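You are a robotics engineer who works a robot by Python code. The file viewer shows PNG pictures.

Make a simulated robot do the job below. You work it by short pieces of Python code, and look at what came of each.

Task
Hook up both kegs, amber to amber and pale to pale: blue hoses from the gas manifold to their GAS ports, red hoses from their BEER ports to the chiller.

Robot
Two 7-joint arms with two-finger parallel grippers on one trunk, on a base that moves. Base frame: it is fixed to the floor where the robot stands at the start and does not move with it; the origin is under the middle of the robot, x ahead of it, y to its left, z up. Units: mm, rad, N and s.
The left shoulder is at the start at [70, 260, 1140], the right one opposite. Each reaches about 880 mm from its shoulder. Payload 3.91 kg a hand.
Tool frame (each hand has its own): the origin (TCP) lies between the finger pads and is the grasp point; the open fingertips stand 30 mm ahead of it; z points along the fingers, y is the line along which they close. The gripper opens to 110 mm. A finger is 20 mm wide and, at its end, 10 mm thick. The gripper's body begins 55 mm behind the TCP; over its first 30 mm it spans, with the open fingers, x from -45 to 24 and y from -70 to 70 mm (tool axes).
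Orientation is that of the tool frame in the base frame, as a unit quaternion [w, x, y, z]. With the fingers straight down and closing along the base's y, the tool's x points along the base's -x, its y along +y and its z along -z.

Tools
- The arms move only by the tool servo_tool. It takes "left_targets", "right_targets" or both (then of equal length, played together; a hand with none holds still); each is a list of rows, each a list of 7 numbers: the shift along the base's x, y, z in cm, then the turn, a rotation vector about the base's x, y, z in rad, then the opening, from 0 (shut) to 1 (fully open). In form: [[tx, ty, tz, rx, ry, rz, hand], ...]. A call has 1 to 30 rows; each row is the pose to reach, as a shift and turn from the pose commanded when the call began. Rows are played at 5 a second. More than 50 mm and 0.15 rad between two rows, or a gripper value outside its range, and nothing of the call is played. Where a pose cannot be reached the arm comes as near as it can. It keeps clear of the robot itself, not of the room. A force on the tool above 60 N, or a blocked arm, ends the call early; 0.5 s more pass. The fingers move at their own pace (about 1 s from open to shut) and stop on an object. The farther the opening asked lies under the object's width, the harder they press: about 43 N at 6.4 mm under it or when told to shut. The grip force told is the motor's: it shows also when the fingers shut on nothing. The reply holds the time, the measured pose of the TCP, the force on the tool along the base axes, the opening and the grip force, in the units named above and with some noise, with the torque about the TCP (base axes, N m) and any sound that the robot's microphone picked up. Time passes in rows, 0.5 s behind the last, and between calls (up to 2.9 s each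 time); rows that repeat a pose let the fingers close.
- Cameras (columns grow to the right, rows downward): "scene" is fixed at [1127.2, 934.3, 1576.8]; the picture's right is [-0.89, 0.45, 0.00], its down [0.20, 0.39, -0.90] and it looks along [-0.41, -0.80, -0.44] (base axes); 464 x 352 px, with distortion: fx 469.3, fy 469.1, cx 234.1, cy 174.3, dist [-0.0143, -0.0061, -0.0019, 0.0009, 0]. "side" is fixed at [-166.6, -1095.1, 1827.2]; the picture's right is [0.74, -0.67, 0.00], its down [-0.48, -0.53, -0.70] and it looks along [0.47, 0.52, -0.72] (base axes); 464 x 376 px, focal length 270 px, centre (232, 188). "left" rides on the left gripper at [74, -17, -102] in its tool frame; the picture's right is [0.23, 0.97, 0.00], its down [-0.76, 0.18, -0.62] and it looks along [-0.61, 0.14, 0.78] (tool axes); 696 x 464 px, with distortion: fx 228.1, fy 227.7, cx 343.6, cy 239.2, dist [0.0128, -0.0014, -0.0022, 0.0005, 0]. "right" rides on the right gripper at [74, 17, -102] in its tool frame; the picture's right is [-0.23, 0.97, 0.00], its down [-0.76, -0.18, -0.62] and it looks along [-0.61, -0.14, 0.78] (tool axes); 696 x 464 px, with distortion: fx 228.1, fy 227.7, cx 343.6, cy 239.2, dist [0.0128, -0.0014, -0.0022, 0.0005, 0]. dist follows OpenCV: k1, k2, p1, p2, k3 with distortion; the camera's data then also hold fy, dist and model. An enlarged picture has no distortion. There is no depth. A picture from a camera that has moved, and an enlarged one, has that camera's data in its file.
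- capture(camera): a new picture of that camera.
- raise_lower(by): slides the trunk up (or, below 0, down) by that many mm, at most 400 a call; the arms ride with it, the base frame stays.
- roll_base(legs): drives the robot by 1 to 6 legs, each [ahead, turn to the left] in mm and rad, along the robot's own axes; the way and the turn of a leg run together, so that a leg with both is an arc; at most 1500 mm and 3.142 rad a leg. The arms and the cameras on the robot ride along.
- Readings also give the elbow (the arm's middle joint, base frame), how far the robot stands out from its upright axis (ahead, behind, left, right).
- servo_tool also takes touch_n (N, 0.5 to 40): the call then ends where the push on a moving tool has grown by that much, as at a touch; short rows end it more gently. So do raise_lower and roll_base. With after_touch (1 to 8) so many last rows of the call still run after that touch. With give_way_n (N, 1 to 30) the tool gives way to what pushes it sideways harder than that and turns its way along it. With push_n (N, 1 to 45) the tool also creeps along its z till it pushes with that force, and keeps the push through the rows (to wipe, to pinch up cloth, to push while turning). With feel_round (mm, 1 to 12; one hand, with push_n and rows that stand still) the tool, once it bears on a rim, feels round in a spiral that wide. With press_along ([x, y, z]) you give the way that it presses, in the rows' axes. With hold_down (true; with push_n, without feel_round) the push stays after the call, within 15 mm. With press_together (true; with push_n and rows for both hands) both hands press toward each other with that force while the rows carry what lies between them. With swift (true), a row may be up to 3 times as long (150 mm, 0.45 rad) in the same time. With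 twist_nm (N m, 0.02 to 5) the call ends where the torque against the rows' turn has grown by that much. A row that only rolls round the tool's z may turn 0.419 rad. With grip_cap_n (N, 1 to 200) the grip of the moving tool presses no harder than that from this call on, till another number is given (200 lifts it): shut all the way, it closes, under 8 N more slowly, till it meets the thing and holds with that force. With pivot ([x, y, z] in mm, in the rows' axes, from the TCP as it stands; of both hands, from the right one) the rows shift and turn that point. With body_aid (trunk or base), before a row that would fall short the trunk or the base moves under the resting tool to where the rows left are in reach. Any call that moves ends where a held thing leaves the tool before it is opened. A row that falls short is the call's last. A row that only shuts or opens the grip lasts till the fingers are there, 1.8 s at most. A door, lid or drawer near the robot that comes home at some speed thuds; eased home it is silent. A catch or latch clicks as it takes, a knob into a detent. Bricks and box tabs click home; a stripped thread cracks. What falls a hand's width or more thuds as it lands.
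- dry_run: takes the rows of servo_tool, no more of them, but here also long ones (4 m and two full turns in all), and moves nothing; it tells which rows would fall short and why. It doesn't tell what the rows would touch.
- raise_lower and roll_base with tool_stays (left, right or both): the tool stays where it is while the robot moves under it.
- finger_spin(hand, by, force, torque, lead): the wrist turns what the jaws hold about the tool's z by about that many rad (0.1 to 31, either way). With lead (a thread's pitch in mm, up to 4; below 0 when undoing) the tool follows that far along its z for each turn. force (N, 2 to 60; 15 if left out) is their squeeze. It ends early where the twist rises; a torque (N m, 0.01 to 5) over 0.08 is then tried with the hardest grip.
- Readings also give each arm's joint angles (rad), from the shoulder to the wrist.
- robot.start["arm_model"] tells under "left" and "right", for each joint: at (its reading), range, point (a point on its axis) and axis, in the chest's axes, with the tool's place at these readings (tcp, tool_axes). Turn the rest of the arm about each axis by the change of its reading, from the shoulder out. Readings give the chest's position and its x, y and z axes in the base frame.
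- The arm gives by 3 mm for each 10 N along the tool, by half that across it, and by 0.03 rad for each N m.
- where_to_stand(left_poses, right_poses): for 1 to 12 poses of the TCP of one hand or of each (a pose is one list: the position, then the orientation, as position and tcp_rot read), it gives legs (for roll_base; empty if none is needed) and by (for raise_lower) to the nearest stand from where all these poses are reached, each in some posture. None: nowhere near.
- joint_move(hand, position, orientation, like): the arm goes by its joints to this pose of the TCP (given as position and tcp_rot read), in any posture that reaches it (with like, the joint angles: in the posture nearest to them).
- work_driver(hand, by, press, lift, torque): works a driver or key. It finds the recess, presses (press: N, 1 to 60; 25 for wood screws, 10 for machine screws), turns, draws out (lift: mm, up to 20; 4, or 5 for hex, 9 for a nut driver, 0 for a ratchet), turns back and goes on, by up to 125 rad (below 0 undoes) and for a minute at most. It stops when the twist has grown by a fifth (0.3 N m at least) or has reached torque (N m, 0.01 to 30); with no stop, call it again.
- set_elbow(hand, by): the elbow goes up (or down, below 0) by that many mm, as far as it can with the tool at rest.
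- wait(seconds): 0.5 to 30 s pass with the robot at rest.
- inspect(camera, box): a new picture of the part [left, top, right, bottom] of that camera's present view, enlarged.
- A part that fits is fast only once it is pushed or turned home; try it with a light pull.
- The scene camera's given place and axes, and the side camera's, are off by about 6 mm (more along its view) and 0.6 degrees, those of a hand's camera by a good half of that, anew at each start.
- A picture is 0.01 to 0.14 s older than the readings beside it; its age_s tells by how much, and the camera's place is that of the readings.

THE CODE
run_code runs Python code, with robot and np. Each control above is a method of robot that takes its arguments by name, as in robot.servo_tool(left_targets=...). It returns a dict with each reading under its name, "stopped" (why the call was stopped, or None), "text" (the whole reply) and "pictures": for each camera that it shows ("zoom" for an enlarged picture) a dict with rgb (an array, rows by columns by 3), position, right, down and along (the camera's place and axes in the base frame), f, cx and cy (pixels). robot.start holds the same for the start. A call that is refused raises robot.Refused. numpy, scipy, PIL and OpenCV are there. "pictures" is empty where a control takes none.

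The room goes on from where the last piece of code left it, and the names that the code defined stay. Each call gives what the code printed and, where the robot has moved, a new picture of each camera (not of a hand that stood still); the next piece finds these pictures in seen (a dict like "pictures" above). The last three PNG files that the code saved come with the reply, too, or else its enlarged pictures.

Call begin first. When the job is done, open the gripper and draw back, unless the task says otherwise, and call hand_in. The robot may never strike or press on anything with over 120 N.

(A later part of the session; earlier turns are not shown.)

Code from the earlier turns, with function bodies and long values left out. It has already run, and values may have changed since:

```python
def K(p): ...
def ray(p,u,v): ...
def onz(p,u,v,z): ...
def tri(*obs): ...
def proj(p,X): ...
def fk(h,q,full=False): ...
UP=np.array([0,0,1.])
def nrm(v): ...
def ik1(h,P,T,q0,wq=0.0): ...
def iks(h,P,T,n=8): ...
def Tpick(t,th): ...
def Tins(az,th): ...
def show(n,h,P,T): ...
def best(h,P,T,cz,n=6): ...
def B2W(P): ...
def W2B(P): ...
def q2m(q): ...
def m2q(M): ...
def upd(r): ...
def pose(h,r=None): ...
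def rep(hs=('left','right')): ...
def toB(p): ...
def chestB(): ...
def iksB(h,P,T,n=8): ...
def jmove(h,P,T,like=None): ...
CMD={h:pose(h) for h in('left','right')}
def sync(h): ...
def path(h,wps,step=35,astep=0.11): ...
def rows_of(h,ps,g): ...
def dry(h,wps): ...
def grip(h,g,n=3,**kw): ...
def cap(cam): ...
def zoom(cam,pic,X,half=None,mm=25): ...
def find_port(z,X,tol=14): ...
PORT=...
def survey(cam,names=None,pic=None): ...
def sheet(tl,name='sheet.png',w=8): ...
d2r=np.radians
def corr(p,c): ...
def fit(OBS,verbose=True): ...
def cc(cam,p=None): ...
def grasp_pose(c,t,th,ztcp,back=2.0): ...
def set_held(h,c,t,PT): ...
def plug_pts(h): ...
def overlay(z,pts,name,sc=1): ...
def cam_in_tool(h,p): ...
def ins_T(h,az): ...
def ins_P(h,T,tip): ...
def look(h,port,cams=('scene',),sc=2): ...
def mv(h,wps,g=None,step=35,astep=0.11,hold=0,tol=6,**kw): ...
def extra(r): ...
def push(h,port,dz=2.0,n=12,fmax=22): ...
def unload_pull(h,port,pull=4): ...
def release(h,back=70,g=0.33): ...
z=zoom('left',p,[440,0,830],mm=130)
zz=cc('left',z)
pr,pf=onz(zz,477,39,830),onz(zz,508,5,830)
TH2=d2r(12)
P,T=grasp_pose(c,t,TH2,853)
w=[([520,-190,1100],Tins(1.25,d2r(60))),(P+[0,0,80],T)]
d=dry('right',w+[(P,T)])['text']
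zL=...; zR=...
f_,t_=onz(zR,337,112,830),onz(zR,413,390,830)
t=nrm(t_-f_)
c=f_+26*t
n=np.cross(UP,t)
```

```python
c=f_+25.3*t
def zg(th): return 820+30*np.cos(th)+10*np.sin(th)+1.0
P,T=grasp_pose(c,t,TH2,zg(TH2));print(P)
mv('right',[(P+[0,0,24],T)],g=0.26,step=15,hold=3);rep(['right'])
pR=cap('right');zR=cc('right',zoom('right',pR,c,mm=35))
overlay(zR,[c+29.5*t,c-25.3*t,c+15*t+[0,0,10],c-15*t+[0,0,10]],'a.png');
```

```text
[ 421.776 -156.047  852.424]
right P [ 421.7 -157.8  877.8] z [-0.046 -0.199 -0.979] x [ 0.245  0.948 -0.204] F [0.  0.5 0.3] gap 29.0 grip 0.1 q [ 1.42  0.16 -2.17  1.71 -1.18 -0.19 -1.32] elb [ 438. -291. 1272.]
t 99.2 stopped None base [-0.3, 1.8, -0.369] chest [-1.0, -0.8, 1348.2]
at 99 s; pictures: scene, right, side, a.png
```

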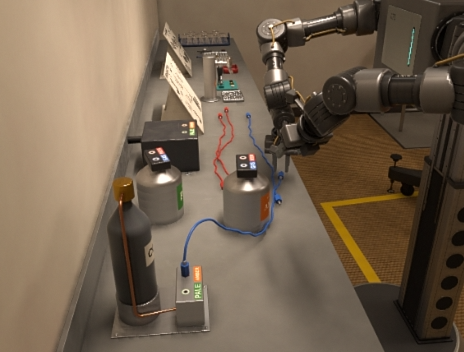

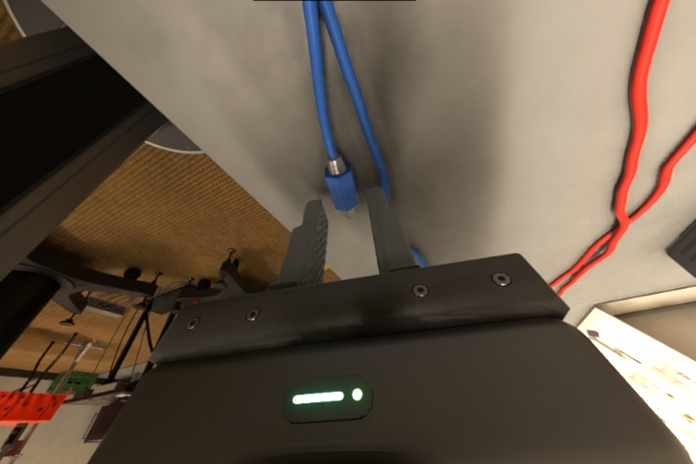

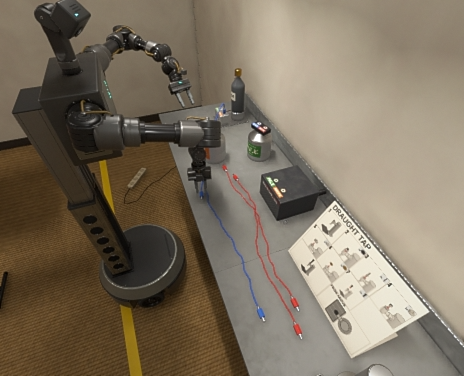

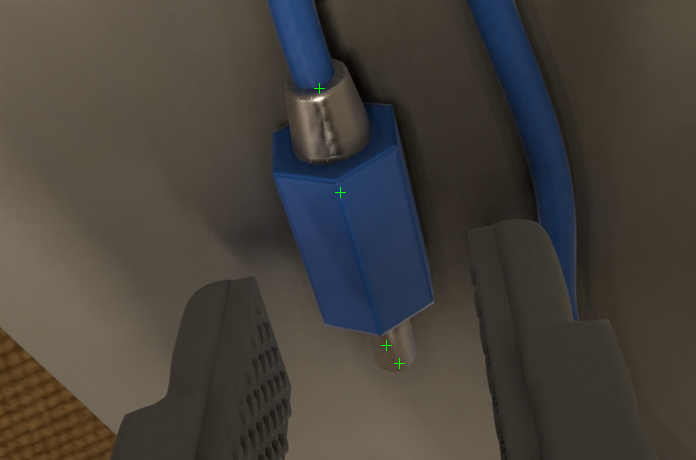

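```python
f2,t2=onz(zR,318,80,830),onz(zR,395,355,830);print(f2,t2,nrm(t2-f2))
c=(c+f2+25.3*nrm(t2-f2))/2
P,T=grasp_pose(c,t,TH2,zg(TH2));print(P)
r=mv('right',[(P,T)],step=3,touch_n=4,hold=1);rep(['right'])
if not r['stopped']:
    grip('right',0.0,4);rep(['right'])
    set_held('right',c,t,CMD['right'])
    pR=cap('right');zR0=cc('right',zoom('right',pR,c,mm=35))
    mv('right',[(P+[0,0,60],T)],step=12,hold=2);rep(['right'])
    cq,aq=plug_pts('right');pR=cap('right');zR=cc('right',zoom('right',pR,cq,mm=35))
```

```text
[ 426.746 -136.943  830.   ] [ 413.125 -189.001  830.   ] [-0.253 -0.967  0.   ]
[ 421.888 -155.453  852.424]
right P [ 422.6 -156.4  854.6] z [-0.048 -0.2   -0.979] x [ 0.246  0.947 -0.206] F [ 0.5 -0.9 -0.1] gap 29.0 grip 0.1 q [ 1.37  0.14 -2.19  1.64 -1.15 -0.21 -1.36] elb [ 434. -288. 1254.]
t 101.4 stopped None base [-0.3, 1.8, -0.369] chest [-0.8, -0.8, 1348.2]
right P [ 422.6 -156.2  854.5] z [-0.049 -0.199 -0.979] x [ 0.245  0.948 -0.205] F [0.2 0.8 0. ] gap 19.3 grip 42.8 q [ 1.37  0.14 -2.19  1.64 -1.15 -0.21 -1.36] elb [ 434. -288. 1254.]
t 103.0 stopped None base [-0.3, 1.8, -0.369] chest [-0.9, -0.8, 1348.2]
{'c': array([-1.956,  0.   , 23.34 ]), 'a': array([-0.978,  0.   ,  0.208])}
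right P [ 421.8 -156.9  912.5] z [-0.049 -0.199 -0.979] x [ 0.245  0.948 -0.205] F [-0.  -0.2  0.2] gap 19.3 grip 42.8 q [ 1.49  0.17 -2.15  1.8  -1.21 -0.15 -1.26] elb [ 446. -297. 1301.]
t 104.5 stopped None base [-0.3, 1.8, -0.369] chest [-0.9, -0.7, 1347.9]
at 105 s; pictures: scene, right, side, 284_zoom.png, 287_zoom.png
```

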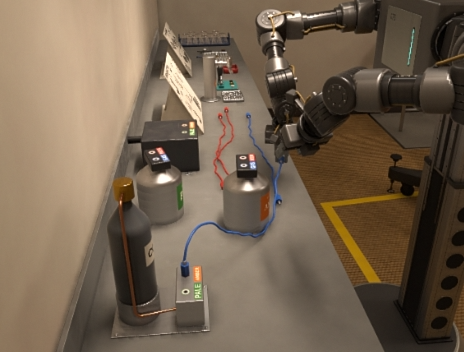

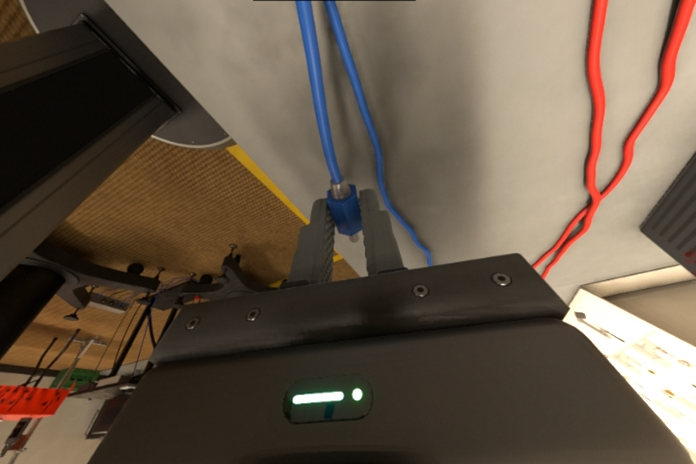

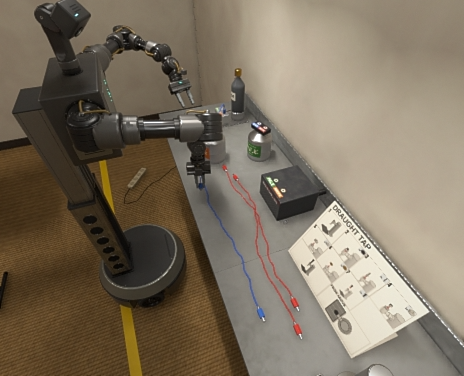

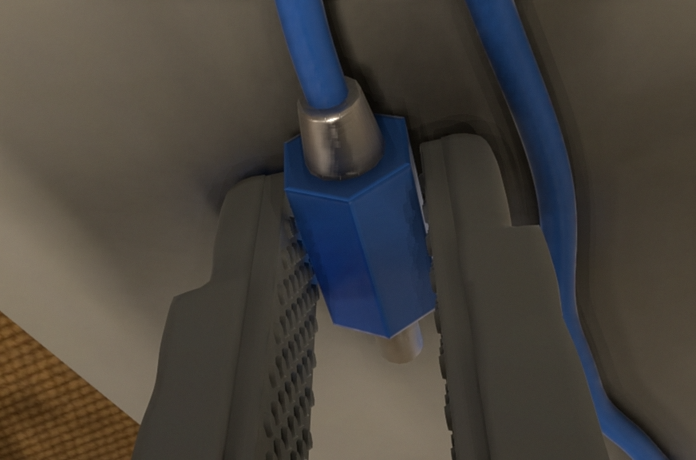

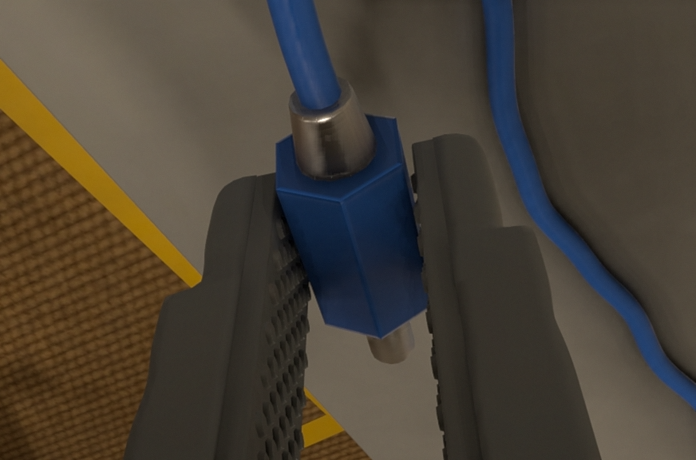

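```python
w=[([470,440,1130],Tins(-0.9,d2r(25)))]
d=dry('left',w)['text'];print(d)
if 'every row' in d: mv('left',w,hold=1)
T=ins_T('right',0.75)
w=[([420,-90,980],CMD['right'][1]),([440,0,1060],Tins(1.3,d2r(60))),([490,60,1110],T)]
d=dry('right',w+[(ins_P('right',T,PORT['aG']+[0,0,40]),T),(ins_P('right',T,PORT['aG']+[0,0,-30]),T)])['text'];print(d)
if 'every row' in d:
    mv('right',w,step=20,astep=0.08,hold=2);rep()
```

```text
every row is in reach
every row is in reach
left P [ 468.   439.7 1129.3] z [ 0.565 -0.707 -0.425] x [ 0.265 -0.333  0.905] F [-0.2 -0.1  0.2] gap 46.1 grip 0.1 q [ 1.42  1.61 -1.81  1.92 -0.22  0.48 -1.98] elb [  84.  638. 1337.]
right P [ 491.1   57.6 1111.3] z [ 0.723  0.66  -0.204] x [0.153 0.135 0.979] F [-0.4  0.7 -1.1] gap 19.3 grip 42.5 q [ 0.87  0.36 -1.6   2.11  0.57 -0.9  -2.49] elb [ 345. -366. 1113.]
t 112.7 stopped None base [-0.3, 1.8, -0.369] chest [-0.9, -0.9, 1347.9]
at 113 s; pictures: scene, right, left, side
```

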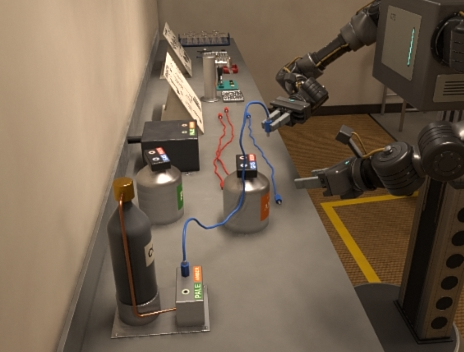

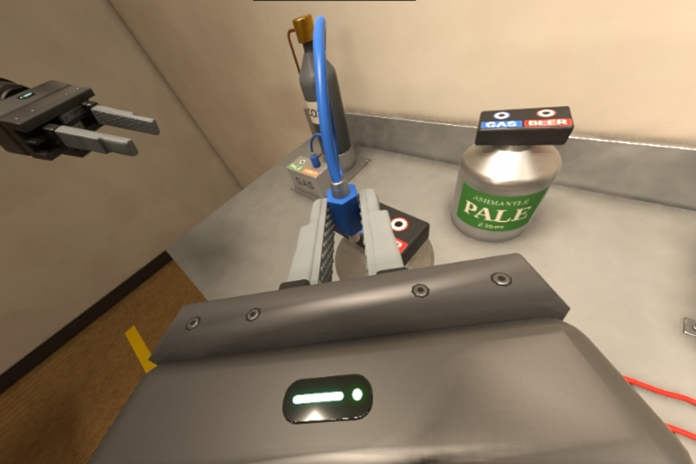

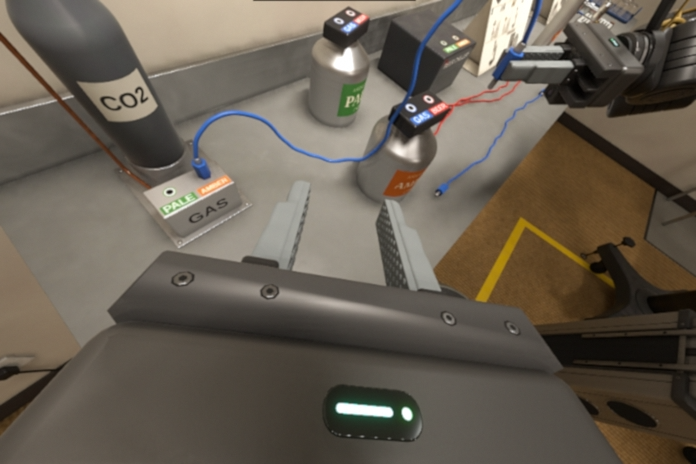

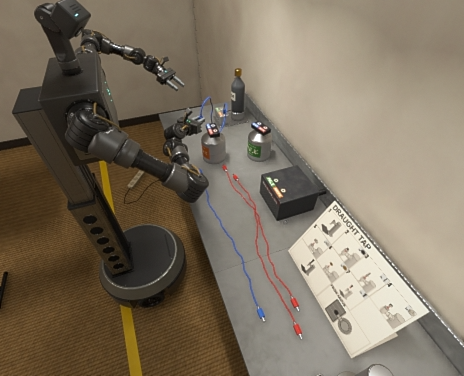

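```python
w=[(ins_P('right',T,PORT['aG']+[0,0,55]),T),(ins_P('right',T,PORT['aG']+[0,0,8]),T)]
mv('right',w,step=12,hold=3);rep(['right'])
V=look('right','aG',('scene','left'))
```

```text
right P [ 566.7  116.5 1066.4] z [ 0.723  0.658 -0.21 ] x [0.157 0.139 0.978] F [-0.8  0.1 -0.4] gap 19.3 grip 42.8 q [ 0.93  0.22 -1.6   1.7   0.38 -0.7  -2.24] elb [ 370. -313. 1121.]
t 117.1 stopped None base [-0.3, 1.8, -0.369] chest [0.6, 0.4, 1347.7]
right port [[379.9 282.7]] found None tip [[374.4 241.9]]
scene port [[257.2 172. ]] found None tip [[256.3 149.7]]
left port [[341.5 268.2]] found None tip [[361.5 229.7]]
[  73.648   17.777 -101.353] tip-port [ 0.3 -1.2 10.6]
at 117 s; pictures: scene, right, side, v_right.png, v_scene.png, v_left.png
```

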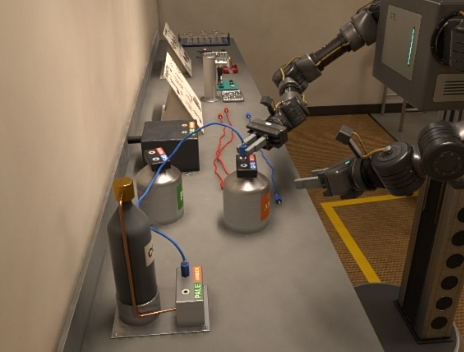

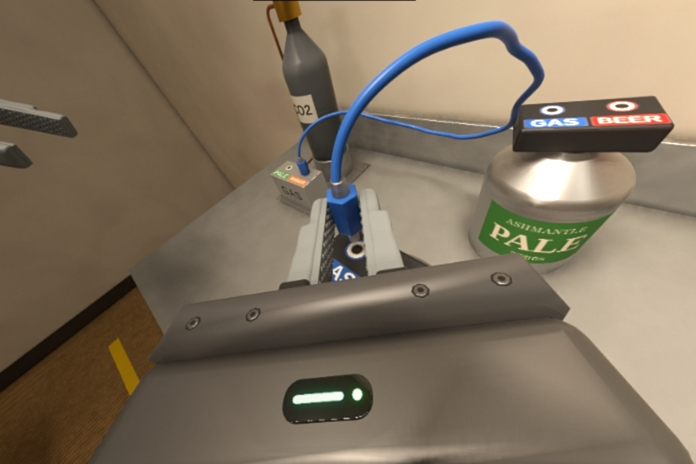

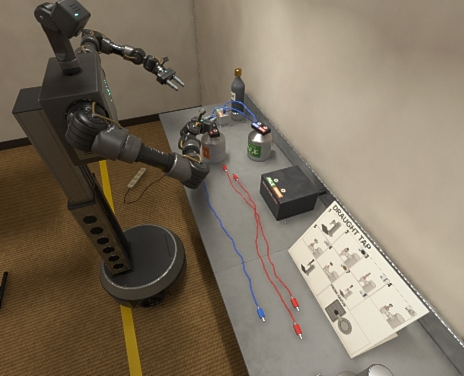

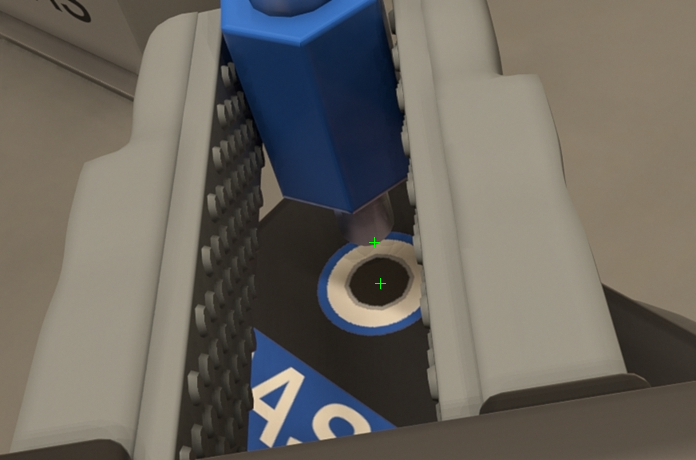

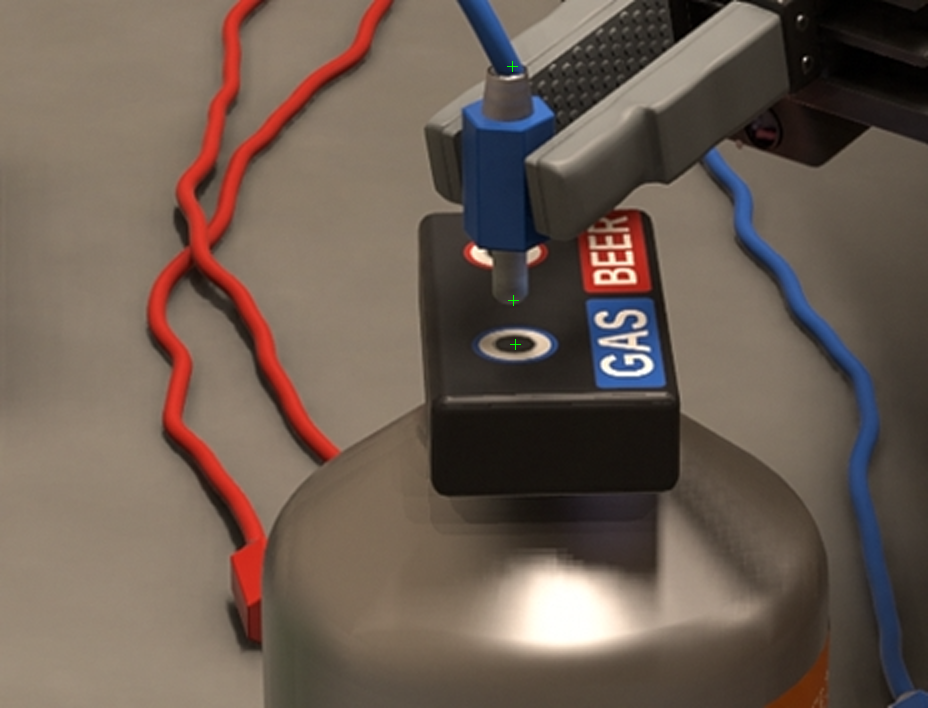

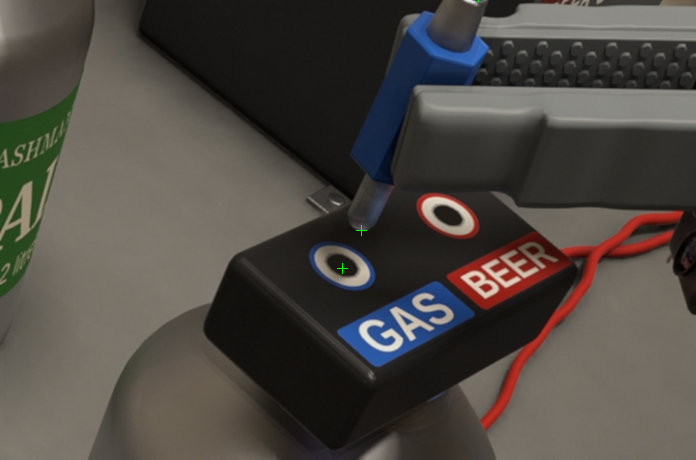

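```python
def reloff(V,port,obs,sc={'scene':2,'side':2}):
    L=[]
    for cam,(tp,pp) in obs.items():
        k=sc.get(cam,1);tp=(np.array(tp)+.5)/k-.5;pp=(np.array(pp)+.5)/k-.5
        uv=tp-pp+proj(V[cam],PORT[port])[0];L.append((V[cam],*uv))
    X,e=tri(*L);print('tip-port',(X-PORT[port]).round(2),e);return X-PORT[port]
o=reloff(V,'aG',{'right':((367,221),(381,283)),'scene':((510.5,295),(514.5,344)),'left':((361,219),(342,266))})
def push(h,port,dz=2.0,n=20,fmax=24):
    snapped=False
    for i in range(n):
        r=mv(h,[(CMD[h][0]+[0,0,-dz],None)],hold=2,tol=30)
        c,a=plug_pts(h);F=W2B(r[h+'_contact_force']);ex=extra(r)
        print('cmd z',CMD[h][0][2].round(1),'tip-port',(c+31*a-PORT[port]).round(1),'F',F.round(1),'M',W2B(r[h+'_moment']).round(2),ex)
        if snapped: return True
        if any('snap' in e or 'click' in e for e in ex): snapped=True;continue
        depth=-(c+31*a-PORT[port])[2]
        if abs(F[2])>fmax or np.hypot(*F[:2])>5 or r['stopped'] or (depth<4 and F[2]>5): return False
    return snapped
mv('right',[(CMD['right'][0]-o+[0,0,3],None)],step=4,hold=2)
ok=push('right','aG');print(ok)
V=look('right','aG',('scene','left'))
```

```text
tip-port [ 1.11  0.59 12.94] [0.3, 0.4, 0.2]
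cmd z 1051.9 tip-port [-1.3 -1.5 -2.4] F [ 1.  -0.5 -0.3] M [ 0.    0.05 -0.02] []
cmd z 1049.9 tip-port [-1.  -2.4 -4.1] F [-0.4  0.4 -0.6] M [ 0.02  0.05 -0.01] []
cmd z 1047.9 tip-port [ 0.2 -0.7 -5.8] F [-1.2 -1.1  1.8] M [ 0.01  0.   -0.04] []
cmd z 1045.9 tip-port [-0.8 -0.9 -5.3] F [ 0.5 -1.2  3.7] M [ 0.03 -0.07 -0.04] []
cmd z 1043.9 tip-port [-0.3 -1.  -7.5] F [ 0.8 -1.3  5.9] M [ 0.06 -0.12 -0.04] []
cmd z 1041.9 tip-port [ -0.5  -0.7 -10.7] F [ 0.5 -0.   3.9] M [ 0.08 -0.1  -0.02] []
cmd z 1039.9 tip-port [  0.6  -1.1 -11.8] F [0.8 0.3 7. ] M [ 0.1  -0.09  0.01] []
cmd z 1037.9 tip-port [ -1.   -2.  -12.2] F [ 1.2 -0.9  9.8] M [ 0.12 -0.16 -0.03] []
cmd z 1035.9 tip-port [ -0.8  -2.  -12.7] F [-1.  -2.2 10.7] M [ 0.13 -0.1  -0.01] []
cmd z 1033.9 tip-port [ -0.2  -2.1 -13.6] F [-0.7 -1.8 13.7] M [ 0.14 -0.18 -0.02] []
cmd z 1031.9 tip-port [ -0.7  -0.6 -13.6] F [-0.7 -1.8 15.3] M [ 0.19 -0.16 -0.03] []
cmd z 1029.9 tip-port [ -0.6  -0.2 -17. ] F [-0.3 -1.6 12.2] M [ 0.15 -0.14 -0.04] ['heard: snap']
cmd z 1027.9 tip-port [ -0.6  -0.2 -17.3] F [-0.5 -1.7 14.9] M [ 0.15 -0.17 -0.01] []
True
right port [[362.3 223.9]] found None tip [[383.6 303.1]]
scene port [[257.2 148.1]] found None tip [[258.4 182.3]]
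left port [[362.8 217.4]] found None tip [[337.  274.5]]
[  74.354   16.413 -100.311] tip-port [ -0.6  -0.2 -17.3]
at 128 s; pictures: scene, right, side, v_right.png, v_scene.png, v_left.png
```

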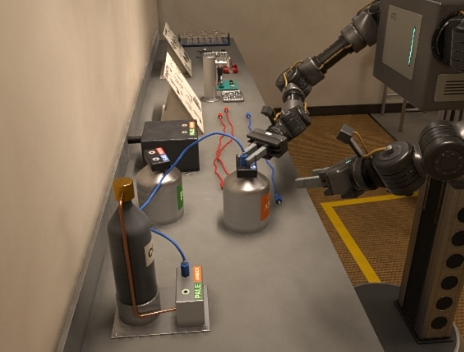

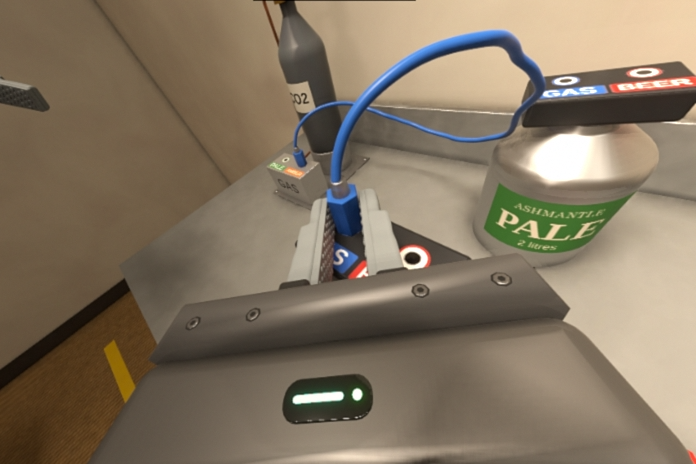

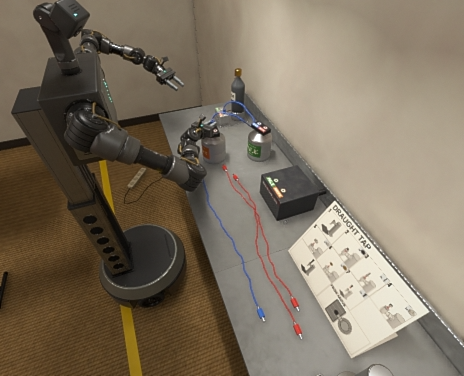

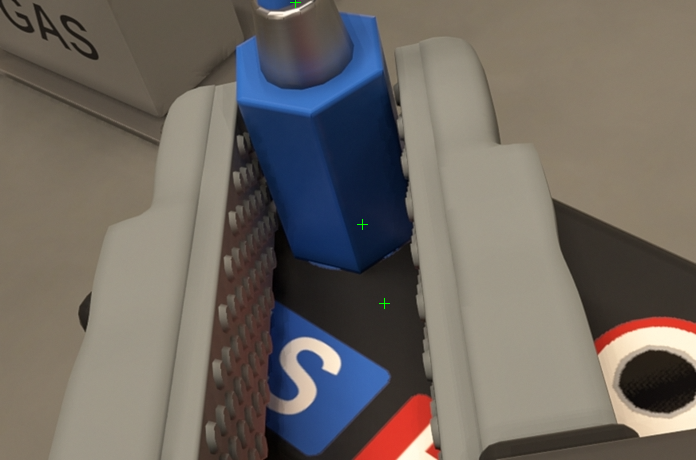

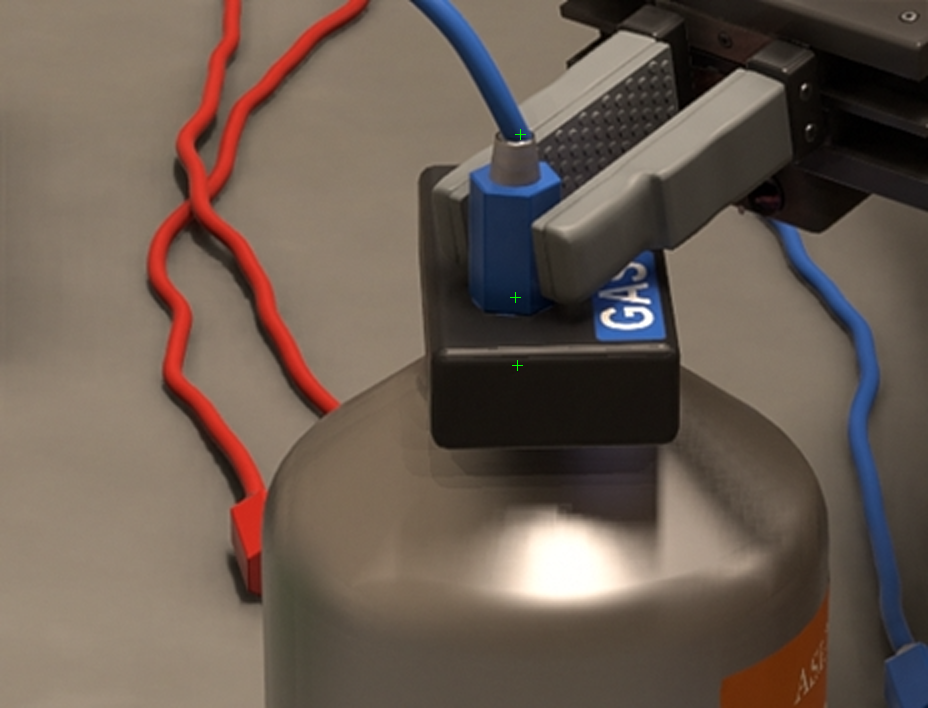

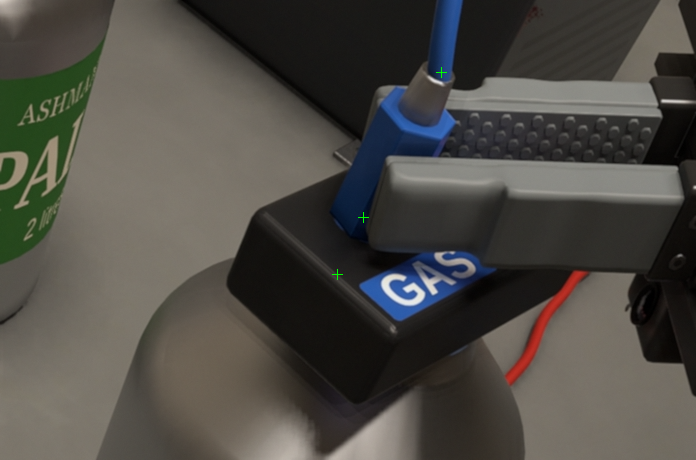

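```python
unload_pull('right','aG',pull=2.5)
release('right')
w=[([480,-20,1120],Tins(0.9,d2r(35)))]
d=dry('right',w)['text'];print(d)
mv('right',w,hold=2);rep()
pR=cap('right');pL=cap('left')
for thd in[5,12,20]:
    for cz in[1290,1350,1420]:
        P,T=grasp_pose([458,0,830],[0,1,0],d2r(thd),853)
        print(thd,cz,'R',best('right',P,T,cz,8),'L',best('left',P,T,cz,8))
```

```text
pull: cmd 1038.0 [ -0.7  -0.3 -17.3] [-1.   0.3 -4.9]
rest [ -0.6  -0.4 -17.3] [-0.6 -1.4  0.8]
[] [-0.4  0.3 -0.2]
every row is in reach
left P [ 468.   442.  1128.2] z [ 0.567 -0.705 -0.427] x [ 0.267 -0.333  0.904] F [-0.5 -0.7  0. ] gap 46.1 grip 0.0 q [ 1.42  1.6  -1.81  1.92 -0.21  0.48 -1.98] elb [  91.  638. 1340.]
right P [ 480.4  -20.9 1122.5] z [ 0.516  0.638 -0.572] x [0.36  0.445 0.82 ] F [-0.1 -0.   0.6] gap 36.5 grip 0.1 q [ 1.44  0.56 -1.69  2.26 -0.58 -0.78 -1.24] elb [ 402. -435. 1301.]
t 134.0 stopped None base [-0.3, 1.8, -0.369] chest [0.1, 0.2, 1349.2]
5 1290 R (0.31, [1.3, 0.0, -1.9, 1.5, -1.2, -0.2, 1.5]) L (0.24, [1.4, -0.1, -2.0, 1.4, -1.2, -0.1, -1.6])
5 1350 R (0.31, [1.2, 0.0, -1.8, 1.3, -1.2, -0.3, 1.3]) L (0.23, [1.2, -0.1, -2.0, 1.2, -1.2, -0.2, -1.8])
5 1420 R (0.34, [0.9, 0.0, -1.6, 1.1, -1.1, -0.5, 0.9]) L (0.24, [1.0, -0.2, -1.8, 0.9, -1.2, -0.4, -2.1])
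12 1290 R (0.37, [1.3, 0.1, -1.8, 1.6, -1.1, -0.2, 1.4]) L None
12 1350 R (0.38, [1.1, 0.1, -1.7, 1.4, -1.1, -0.3, 1.2]) L (0.12, [0.5, -0.2, -1.0, 1.3, 0.6, -1.9, 1.9])
12 1420 R (0.41, [0.9, 0.1, -1.5, 1.2, -1.1, -0.5, 0.8]) L (0.17, [0.4, -0.2, -0.9, 1.0, 0.5, -1.6, 1.9])
20 1290 R (0.43, [1.2, 0.3, -1.7, 1.6, -1.0, -0.3, 1.2]) L None
20 1350 R (0.47, [1.0, 0.2, -1.6, 1.5, -1.0, -0.3, 1.0]) L (0.07, [0.5, -0.2, -1.1, 1.1, 0.6, -1.9, 2.0])
20 1420 R (0.45, [0.8, 0.2, -1.3, 1.2, -1.0, -0.5, 0.6]) L (0.12, [0.5, -0.3, -1.0, 0.9, 0.5, -1.7, 2.0])
at 134 s; pictures: scene, right, side
```

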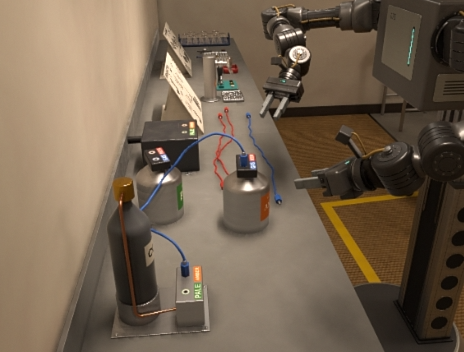

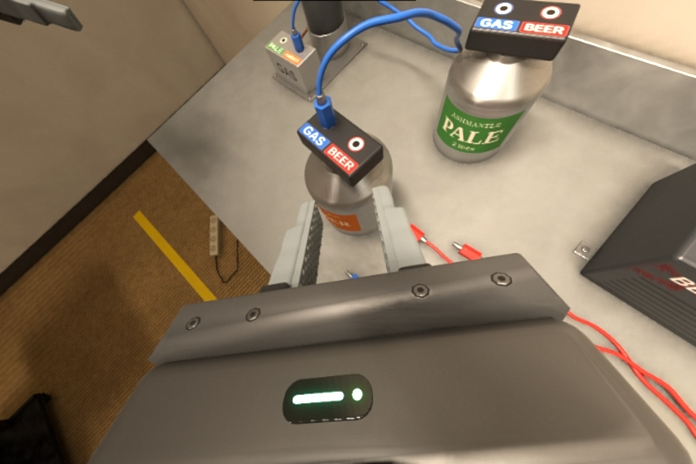

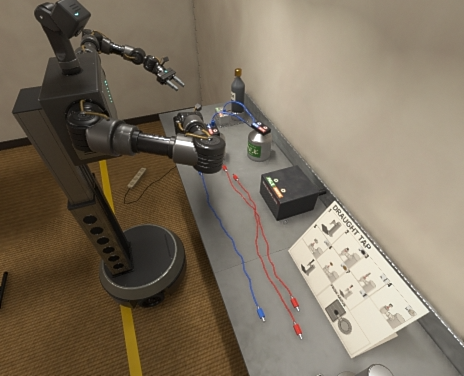

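```python
w=[([520,-330,1150],Tins(0.8,d2r(30)))]
d=dry('right',w)['text'];print(d)
if 'every row' in d: mv('right',w,hold=1)
c=np.array([459,3,830.]);t=np.array([0,1,0.]);TH3=d2r(6)
P,T=grasp_pose(c,t,TH3,zg(TH3))
w=[([420,280,1120],Tins(-1.4,d2r(60))),([420,100,1040],T),(P+[-10,0,85],T)]
d=dry('left',w+[(P,T)])['text'];print(d)
if 'every row' in d:
    mv('left',w,g=0.33,step=30,hold=2);rep()
    pL=cap('left');zL=cc('left',zoom('left',pL,c,mm=40))
    overlay(zL,[c+29.5*t,c-25.3*t],'a.png');
```

```text
every row is in reach
every row is in reach
left P [447.9  -0.2 936.8] z [ 0.     0.104 -0.995] x [ 0.005 -0.995 -0.104] F [-0.3  0.7  0.4] gap 36.3 grip 0.1 q [ 1.54 -0.15 -2.09  1.52 -1.16  0.   -1.46] elb [ 441.  175. 1316.]
right P [ 521.8 -331.1 1151.7] z [ 0.607  0.621 -0.496] x [0.352 0.35  0.868] F [ 0.6 -0.5  0. ] gap 36.5 grip 0.1 q [ 1.39  1.39 -1.61  2.11 -0.36  0.01 -1.73] elb [ 170. -628. 1327.]
t 141.3 stopped None base [-0.3, 1.8, -0.369] chest [0.2, 0.1, 1345.5]
at 141 s; pictures: scene, right, left, side, a.png
```

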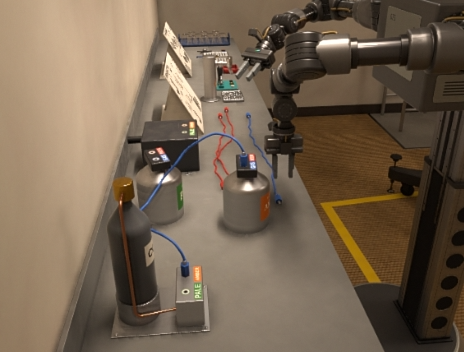

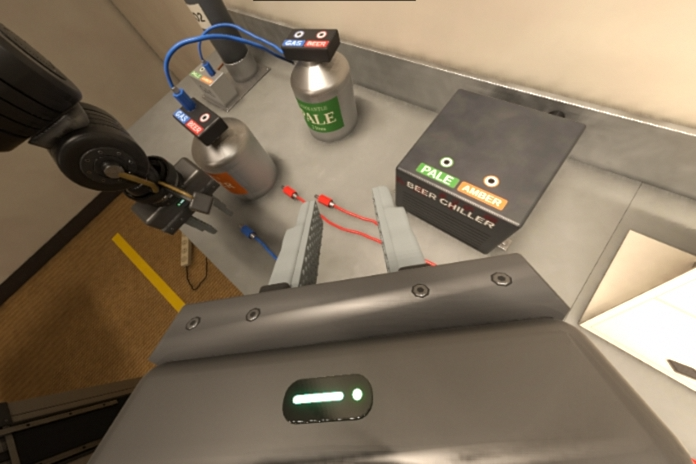

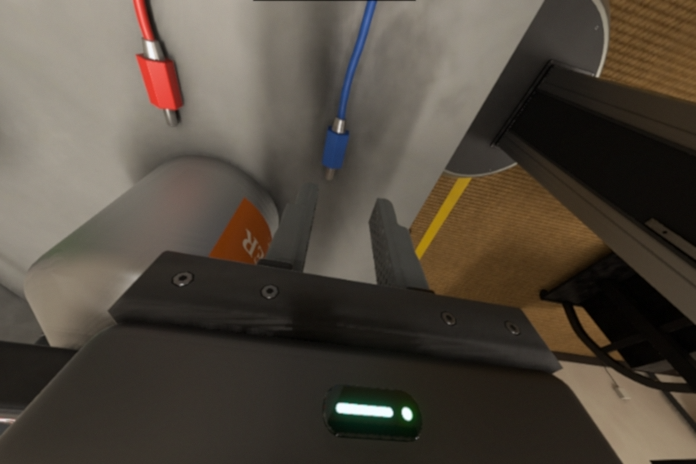

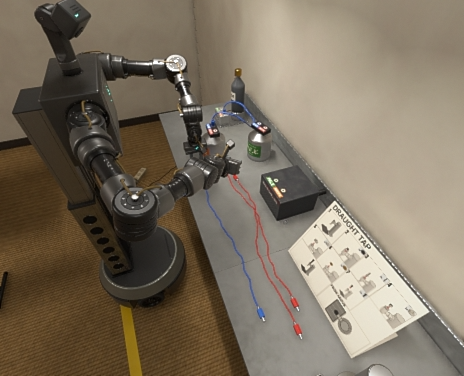

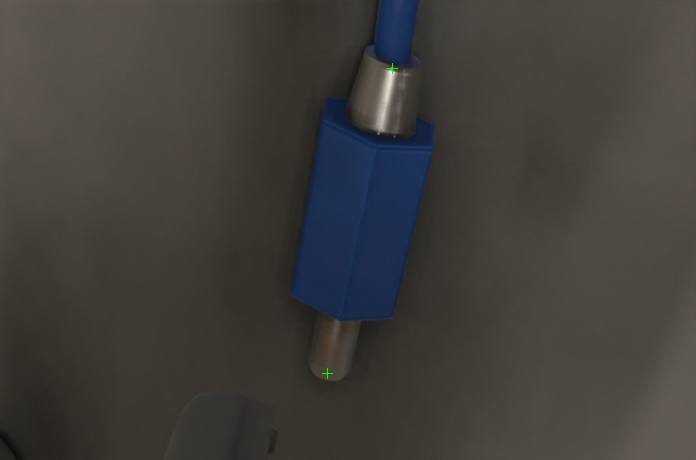

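```python
pLc=cc('left',pL)
for uv in[(190,156),(240,172),(275,205)]: print('keg r',np.linalg.norm((onz(pLc,*uv,822)-(PORT['aG']+PORT['aB'])/2)[:2]).round(1))
def plug_from(z,fuv,tuv):
    f_,t_=onz(z,*fuv,830),onz(z,*tuv,830);t=nrm(t_-f_);c=(f_+t_)/2-2.0*t
    print('len',np.linalg.norm(t_-f_).round(1),'c',c.round(1),'t',t);return c,t
def pick(h,c,t,th,lift=60,g=None):
    P,T=grasp_pose(c,t,th,zg(th))
    r=mv(h,[(P+[0,0,24],T)],g=g,step=10,hold=1,touch_n=6)
    if r['stopped']: return False
    r=mv(h,[(P,T)],step=3,touch_n=4,hold=1)
    if r['stopped']:
        rep([h])
        if pose(h)[0][2]>P[2]+2: return False
    r=grip(h,0.0,4);rep([h])
    set_held(h,c,t,((CMD[h][0]+pose(h)[0])/2,CMD[h][1]))
    r=mv(h,[(CMD[h][0]+[0,0,lift],None)],step=12,hold=2);rep([h]);print(extra(r))
    cq,aq=plug_pts(h);z=cc(h,zoom(h,cap(h),cq,mm=35));overlay(z,[cq+29.5*aq,cq-25.3*aq],'held.png')
    return True
c,t=plug_from(zL,(394,56),(329,366))
print(pick('left',c,t,TH3))
```

```text
keg r 62.0
keg r 65.2
keg r 73.1
len 54.9 c [459.    1.4 830. ] t [-0.002  1.     0.   ]
left P [458.7  -2.7 850.9] z [ 0.001  0.104 -0.995] x [ 0.003 -0.995 -0.104] F [-0.8  0.1 -0.1] gap 19.3 grip 43.2 q [ 1.3  -0.18 -2.09  1.22 -1.15 -0.11 -1.69] elb [ 419.  168. 1237.]
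t 147.9 stopped None base [-0.3, 1.8, -0.369] chest [0.7, -0.1, 1347.8]
{'c': array([-1.948,  0.   , 21.713]), 'a': array([-0.995,  0.   ,  0.105])}
left P [456.3  -1.6 911. ] z [ 0.     0.104 -0.995] x [ 0.005 -0.995 -0.104] F [-0.  -0.4 -0.8] gap 19.3 grip 43.5 q [ 1.41 -0.14 -2.    1.38 -1.25 -0.09 -1.59] elb [ 435.  180. 1278.]
t 149.4 stopped None base [-0.3, 1.8, -0.369] chest [0.8, -0.1, 1347.8]
[]
True
at 149 s; pictures: scene, left, side, held.png
```

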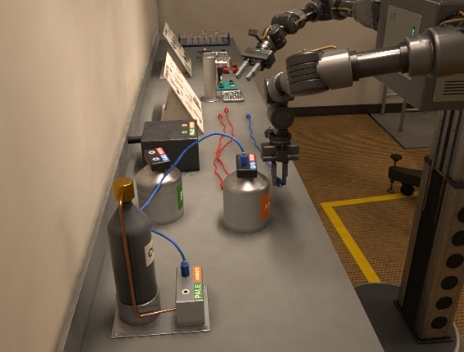

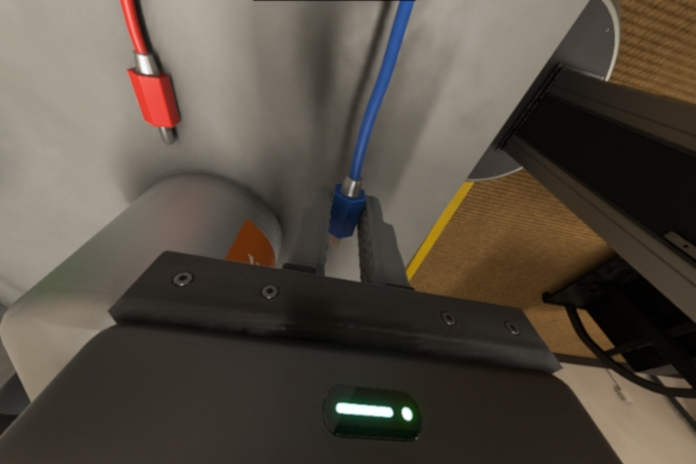

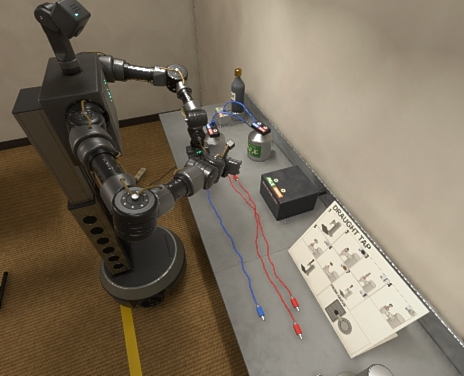

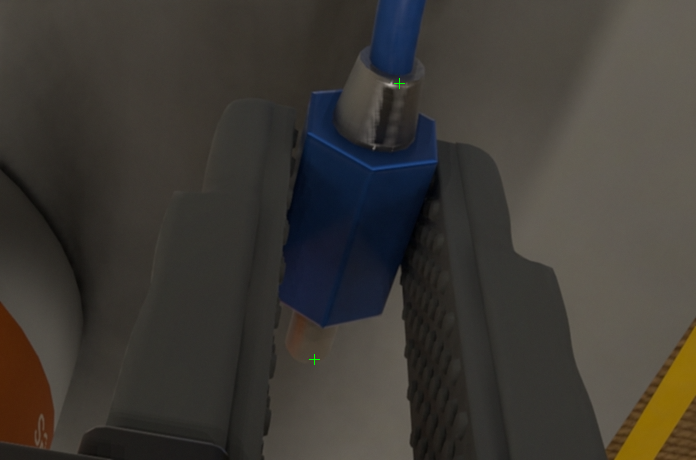

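```python
Tp=CMD['left'][1];T=ins_T('left',-0.6)
w=[([425,20,950],Tp),([425,345,980],Tp),([500,420,1000],Tins(-1.2,d2r(55))),([610,490,1000],T)]
d=dry('left',w)['text'];print(d)
if 'every row' in d:
    r=mv('left',w,step=18,astep=0.08,hold=2);print(extra(r));rep(['left'])
```

```text
every row is in reach
[]
left P [ 609.5  491.1 1000. ] z [ 0.822 -0.559 -0.104] x [ 0.087 -0.057  0.995] F [0.7 0.7 0. ] gap 19.3 grip 42.9 q [ 0.75  1.08 -1.53  1.13  0.63  0.56 -1.7 ] elb [ 211.  577. 1198.]
t 159.9 stopped None base [-0.3, 1.8, -0.369] chest [0.4, 0.1, 1345.5]
at 160 s; pictures: scene, left, side
```

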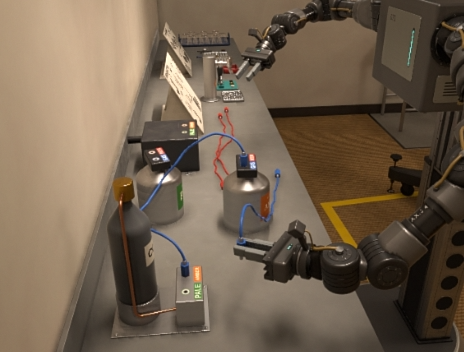

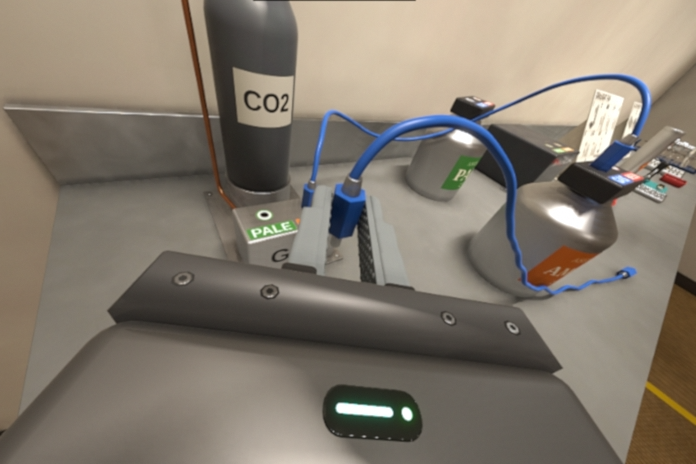

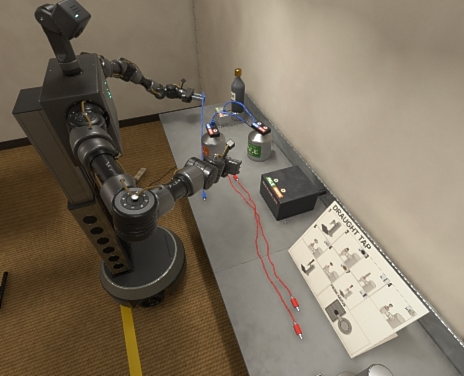

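```python
r=upd(robot.raise_lower(by=-110,tool_stays='both'))
T=ins_T('left',-0.55)
w=[(ins_P('left',T,PORT['mP']+[-30,0,55]),T),(ins_P('left',T,PORT['mP']+[0,0,35]),T),(ins_P('left',T,PORT['mP']+[0,0,7]),T)]
d=dry('left',w+[(ins_P('left',T,PORT['mP']+[0,0,-32]),T)])['text'];print(d)
if 'every row' in d:
    mv('left',w,step=12,hold=3);rep()
    V=look('left','mP')
```

```text
every row is in reach
left P [728.8 497.9 937.5] z [ 0.851 -0.515 -0.104] x [ 0.089 -0.053  0.995] F [-0.7  0.7 -0.1] gap 19.3 grip 43.0 q [ 0.96  0.84 -1.45  0.71  0.39  0.7  -1.66] elb [ 298.  523. 1084.]
right P [ 522.4 -331.  1153.3] z [ 0.608  0.62  -0.497] x [0.352 0.351 0.868] F [ 0.2 -0.   0.1] gap 36.5 grip 0.1 q [ 1.64  1.4  -1.46  2.14 -0.65  0.1  -1.5 ] elb [ 166. -627. 1249.]
t 166.9 stopped None base [-0.3, 1.8, -0.369] chest [0.2, -0.4, 1238.1]
left port [[340.  279.8]] found None tip [[352.9 253.1]]
scene port [[262.5 174.2]] found None tip [[263.3 159.6]]
[  74.755  -16.939 -101.979] tip-port [-0.6 -0.4  6.3]
at 167 s; pictures: scene, left, side, v_left.png, v_scene.png
```

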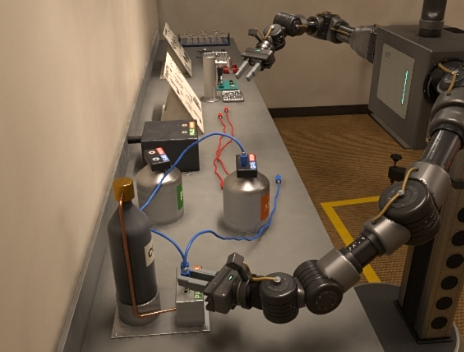

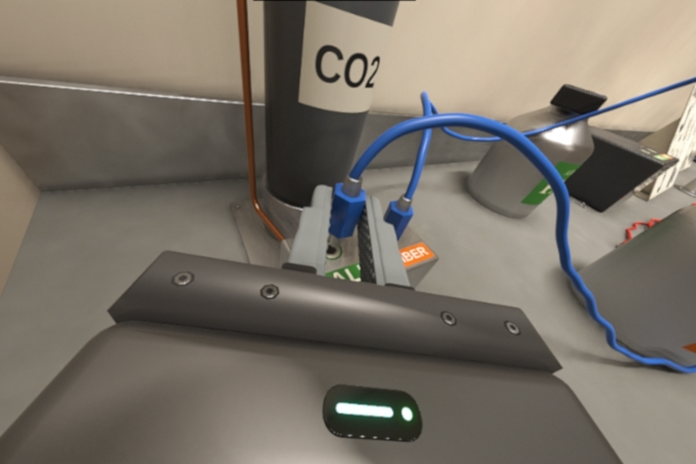

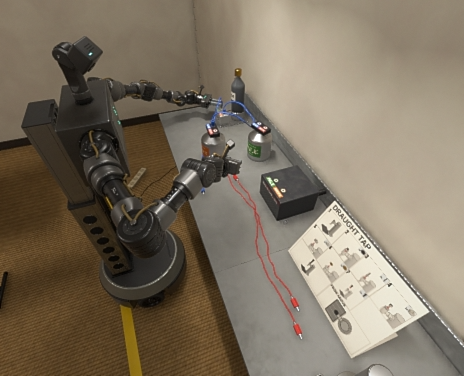

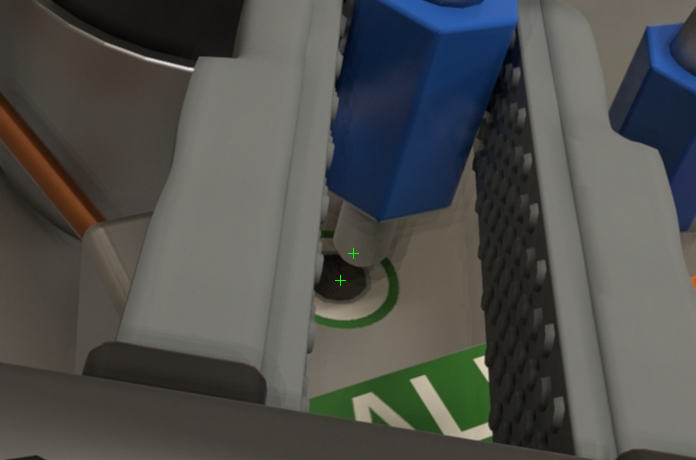

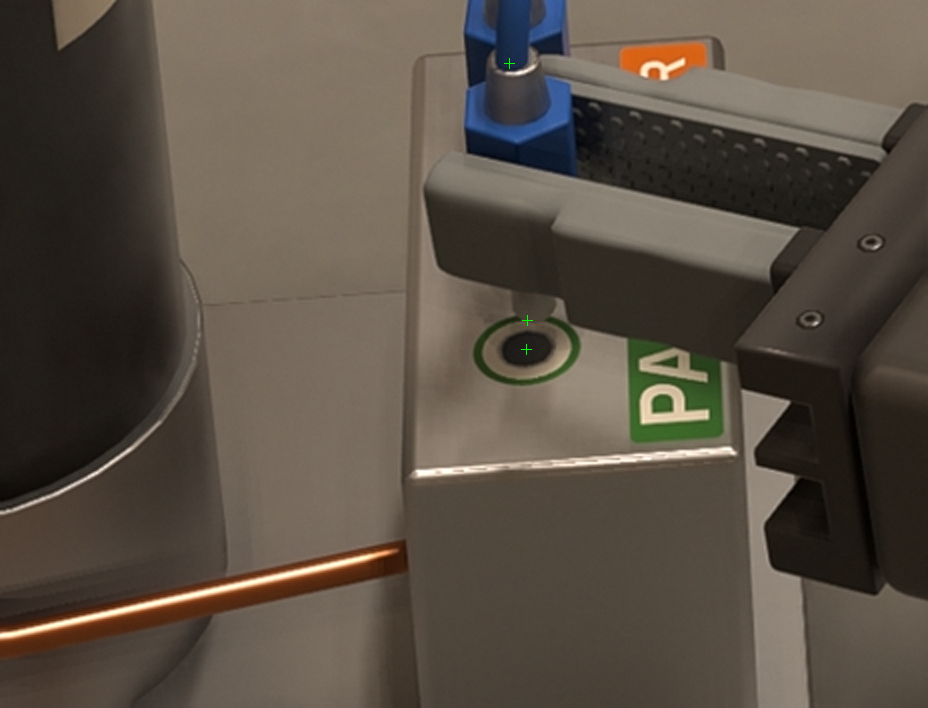

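```python
o=reloff(V,'mP',{'left':((360,242),(338,276)),'scene':((533,306),(526,349))})
mv('left',[(CMD['left'][0]-o+[0,0,3],None)],step=4,hold=2)
ok=push('left','mP');print(ok)
if ok:
    unload_pull('left','mP',pull=2.5);release('left')
    p=cap('left');z=zoom('left',p,PORT['mP']+[0,-20,15],mm=55)
else: V=look('left','mP')
```

```text
tip-port [-1.79 -0.67  9.04] [0.1, 0.1]
cmd z 930.2 tip-port [ 0.3  0.6 -1.7] F [ 0.1 -0.7 -0.6] M [-0.    0.01 -0.01] []
cmd z 928.2 tip-port [ 1.1 -0.2 -3.4] F [-0.9  0.1  0.4] M [-0.03 -0.01 -0.03] []
cmd z 926.2 tip-port [ 1.6  1.3 -5.8] F [-0.4 -0.1  1.1] M [ 0.03 -0.02 -0.02] []
cmd z 924.2 tip-port [-0.4  2.1 -5.4] F [-1.2 -0.2  2.1] M [-0.05 -0.04  0.01] []
cmd z 922.2 tip-port [ 0.7  2.5 -7.3] F [ 0.1 -1.   4. ] M [-0.05 -0.1   0.03] []
cmd z 920.2 tip-port [  0.3   1.4 -10.5] F [0.6 0.7 2.9] M [ 0.02 -0.07 -0.01] []
cmd z 918.2 tip-port [ -0.2   2.5 -10.7] F [0.1 0.5 5.1] M [-0.02 -0.07  0.  ] []
cmd z 916.2 tip-port [  0.1   1.5 -12.1] F [-0.5  0.   6.9] M [-0.06 -0.16 -0.01] []
cmd z 914.2 tip-port [  0.    0.3 -12.1] F [ 0.2 -0.3  8.7] M [-0.05 -0.19 -0.02] []
cmd z 912.2 tip-port [  0.1   0.4 -12.4] F [-3.   0.1 10.6] M [-0.1  -0.13 -0.05] []
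cmd z 910.2 tip-port [  1.6   0.4 -13.7] F [-0.1  0.3 13.1] M [-0.16 -0.23  0.02] []
cmd z 908.2 tip-port [  0.3   1.9 -13.9] F [-2.  -0.2 16.2] M [-0.15 -0.26  0.  ] []
cmd z 906.2 tip-port [  1.    0.4 -17. ] F [-1.8 -0.5 13.9] M [-0.17 -0.16 -0.03] ['heard: snap']
cmd z 904.2 tip-port [  1.    0.4 -17.1] F [-3.3 -0.2 16.9] M [-0.19 -0.18 -0.07] []
True
pull: cmd 913.8 [  0.9   0.3 -17. ] [-2.4  0.2  0.8]
pull: cmd 915.3 [  0.9   0.4 -17. ] [-3.2  0.6 -2.8]
rest [  0.9   0.4 -17. ] [-1.6 -0.3  2.2]
[] [-0.9  0.1  0.6]
at 184 s; pictures: scene, left, side, 382_zoom.png
```

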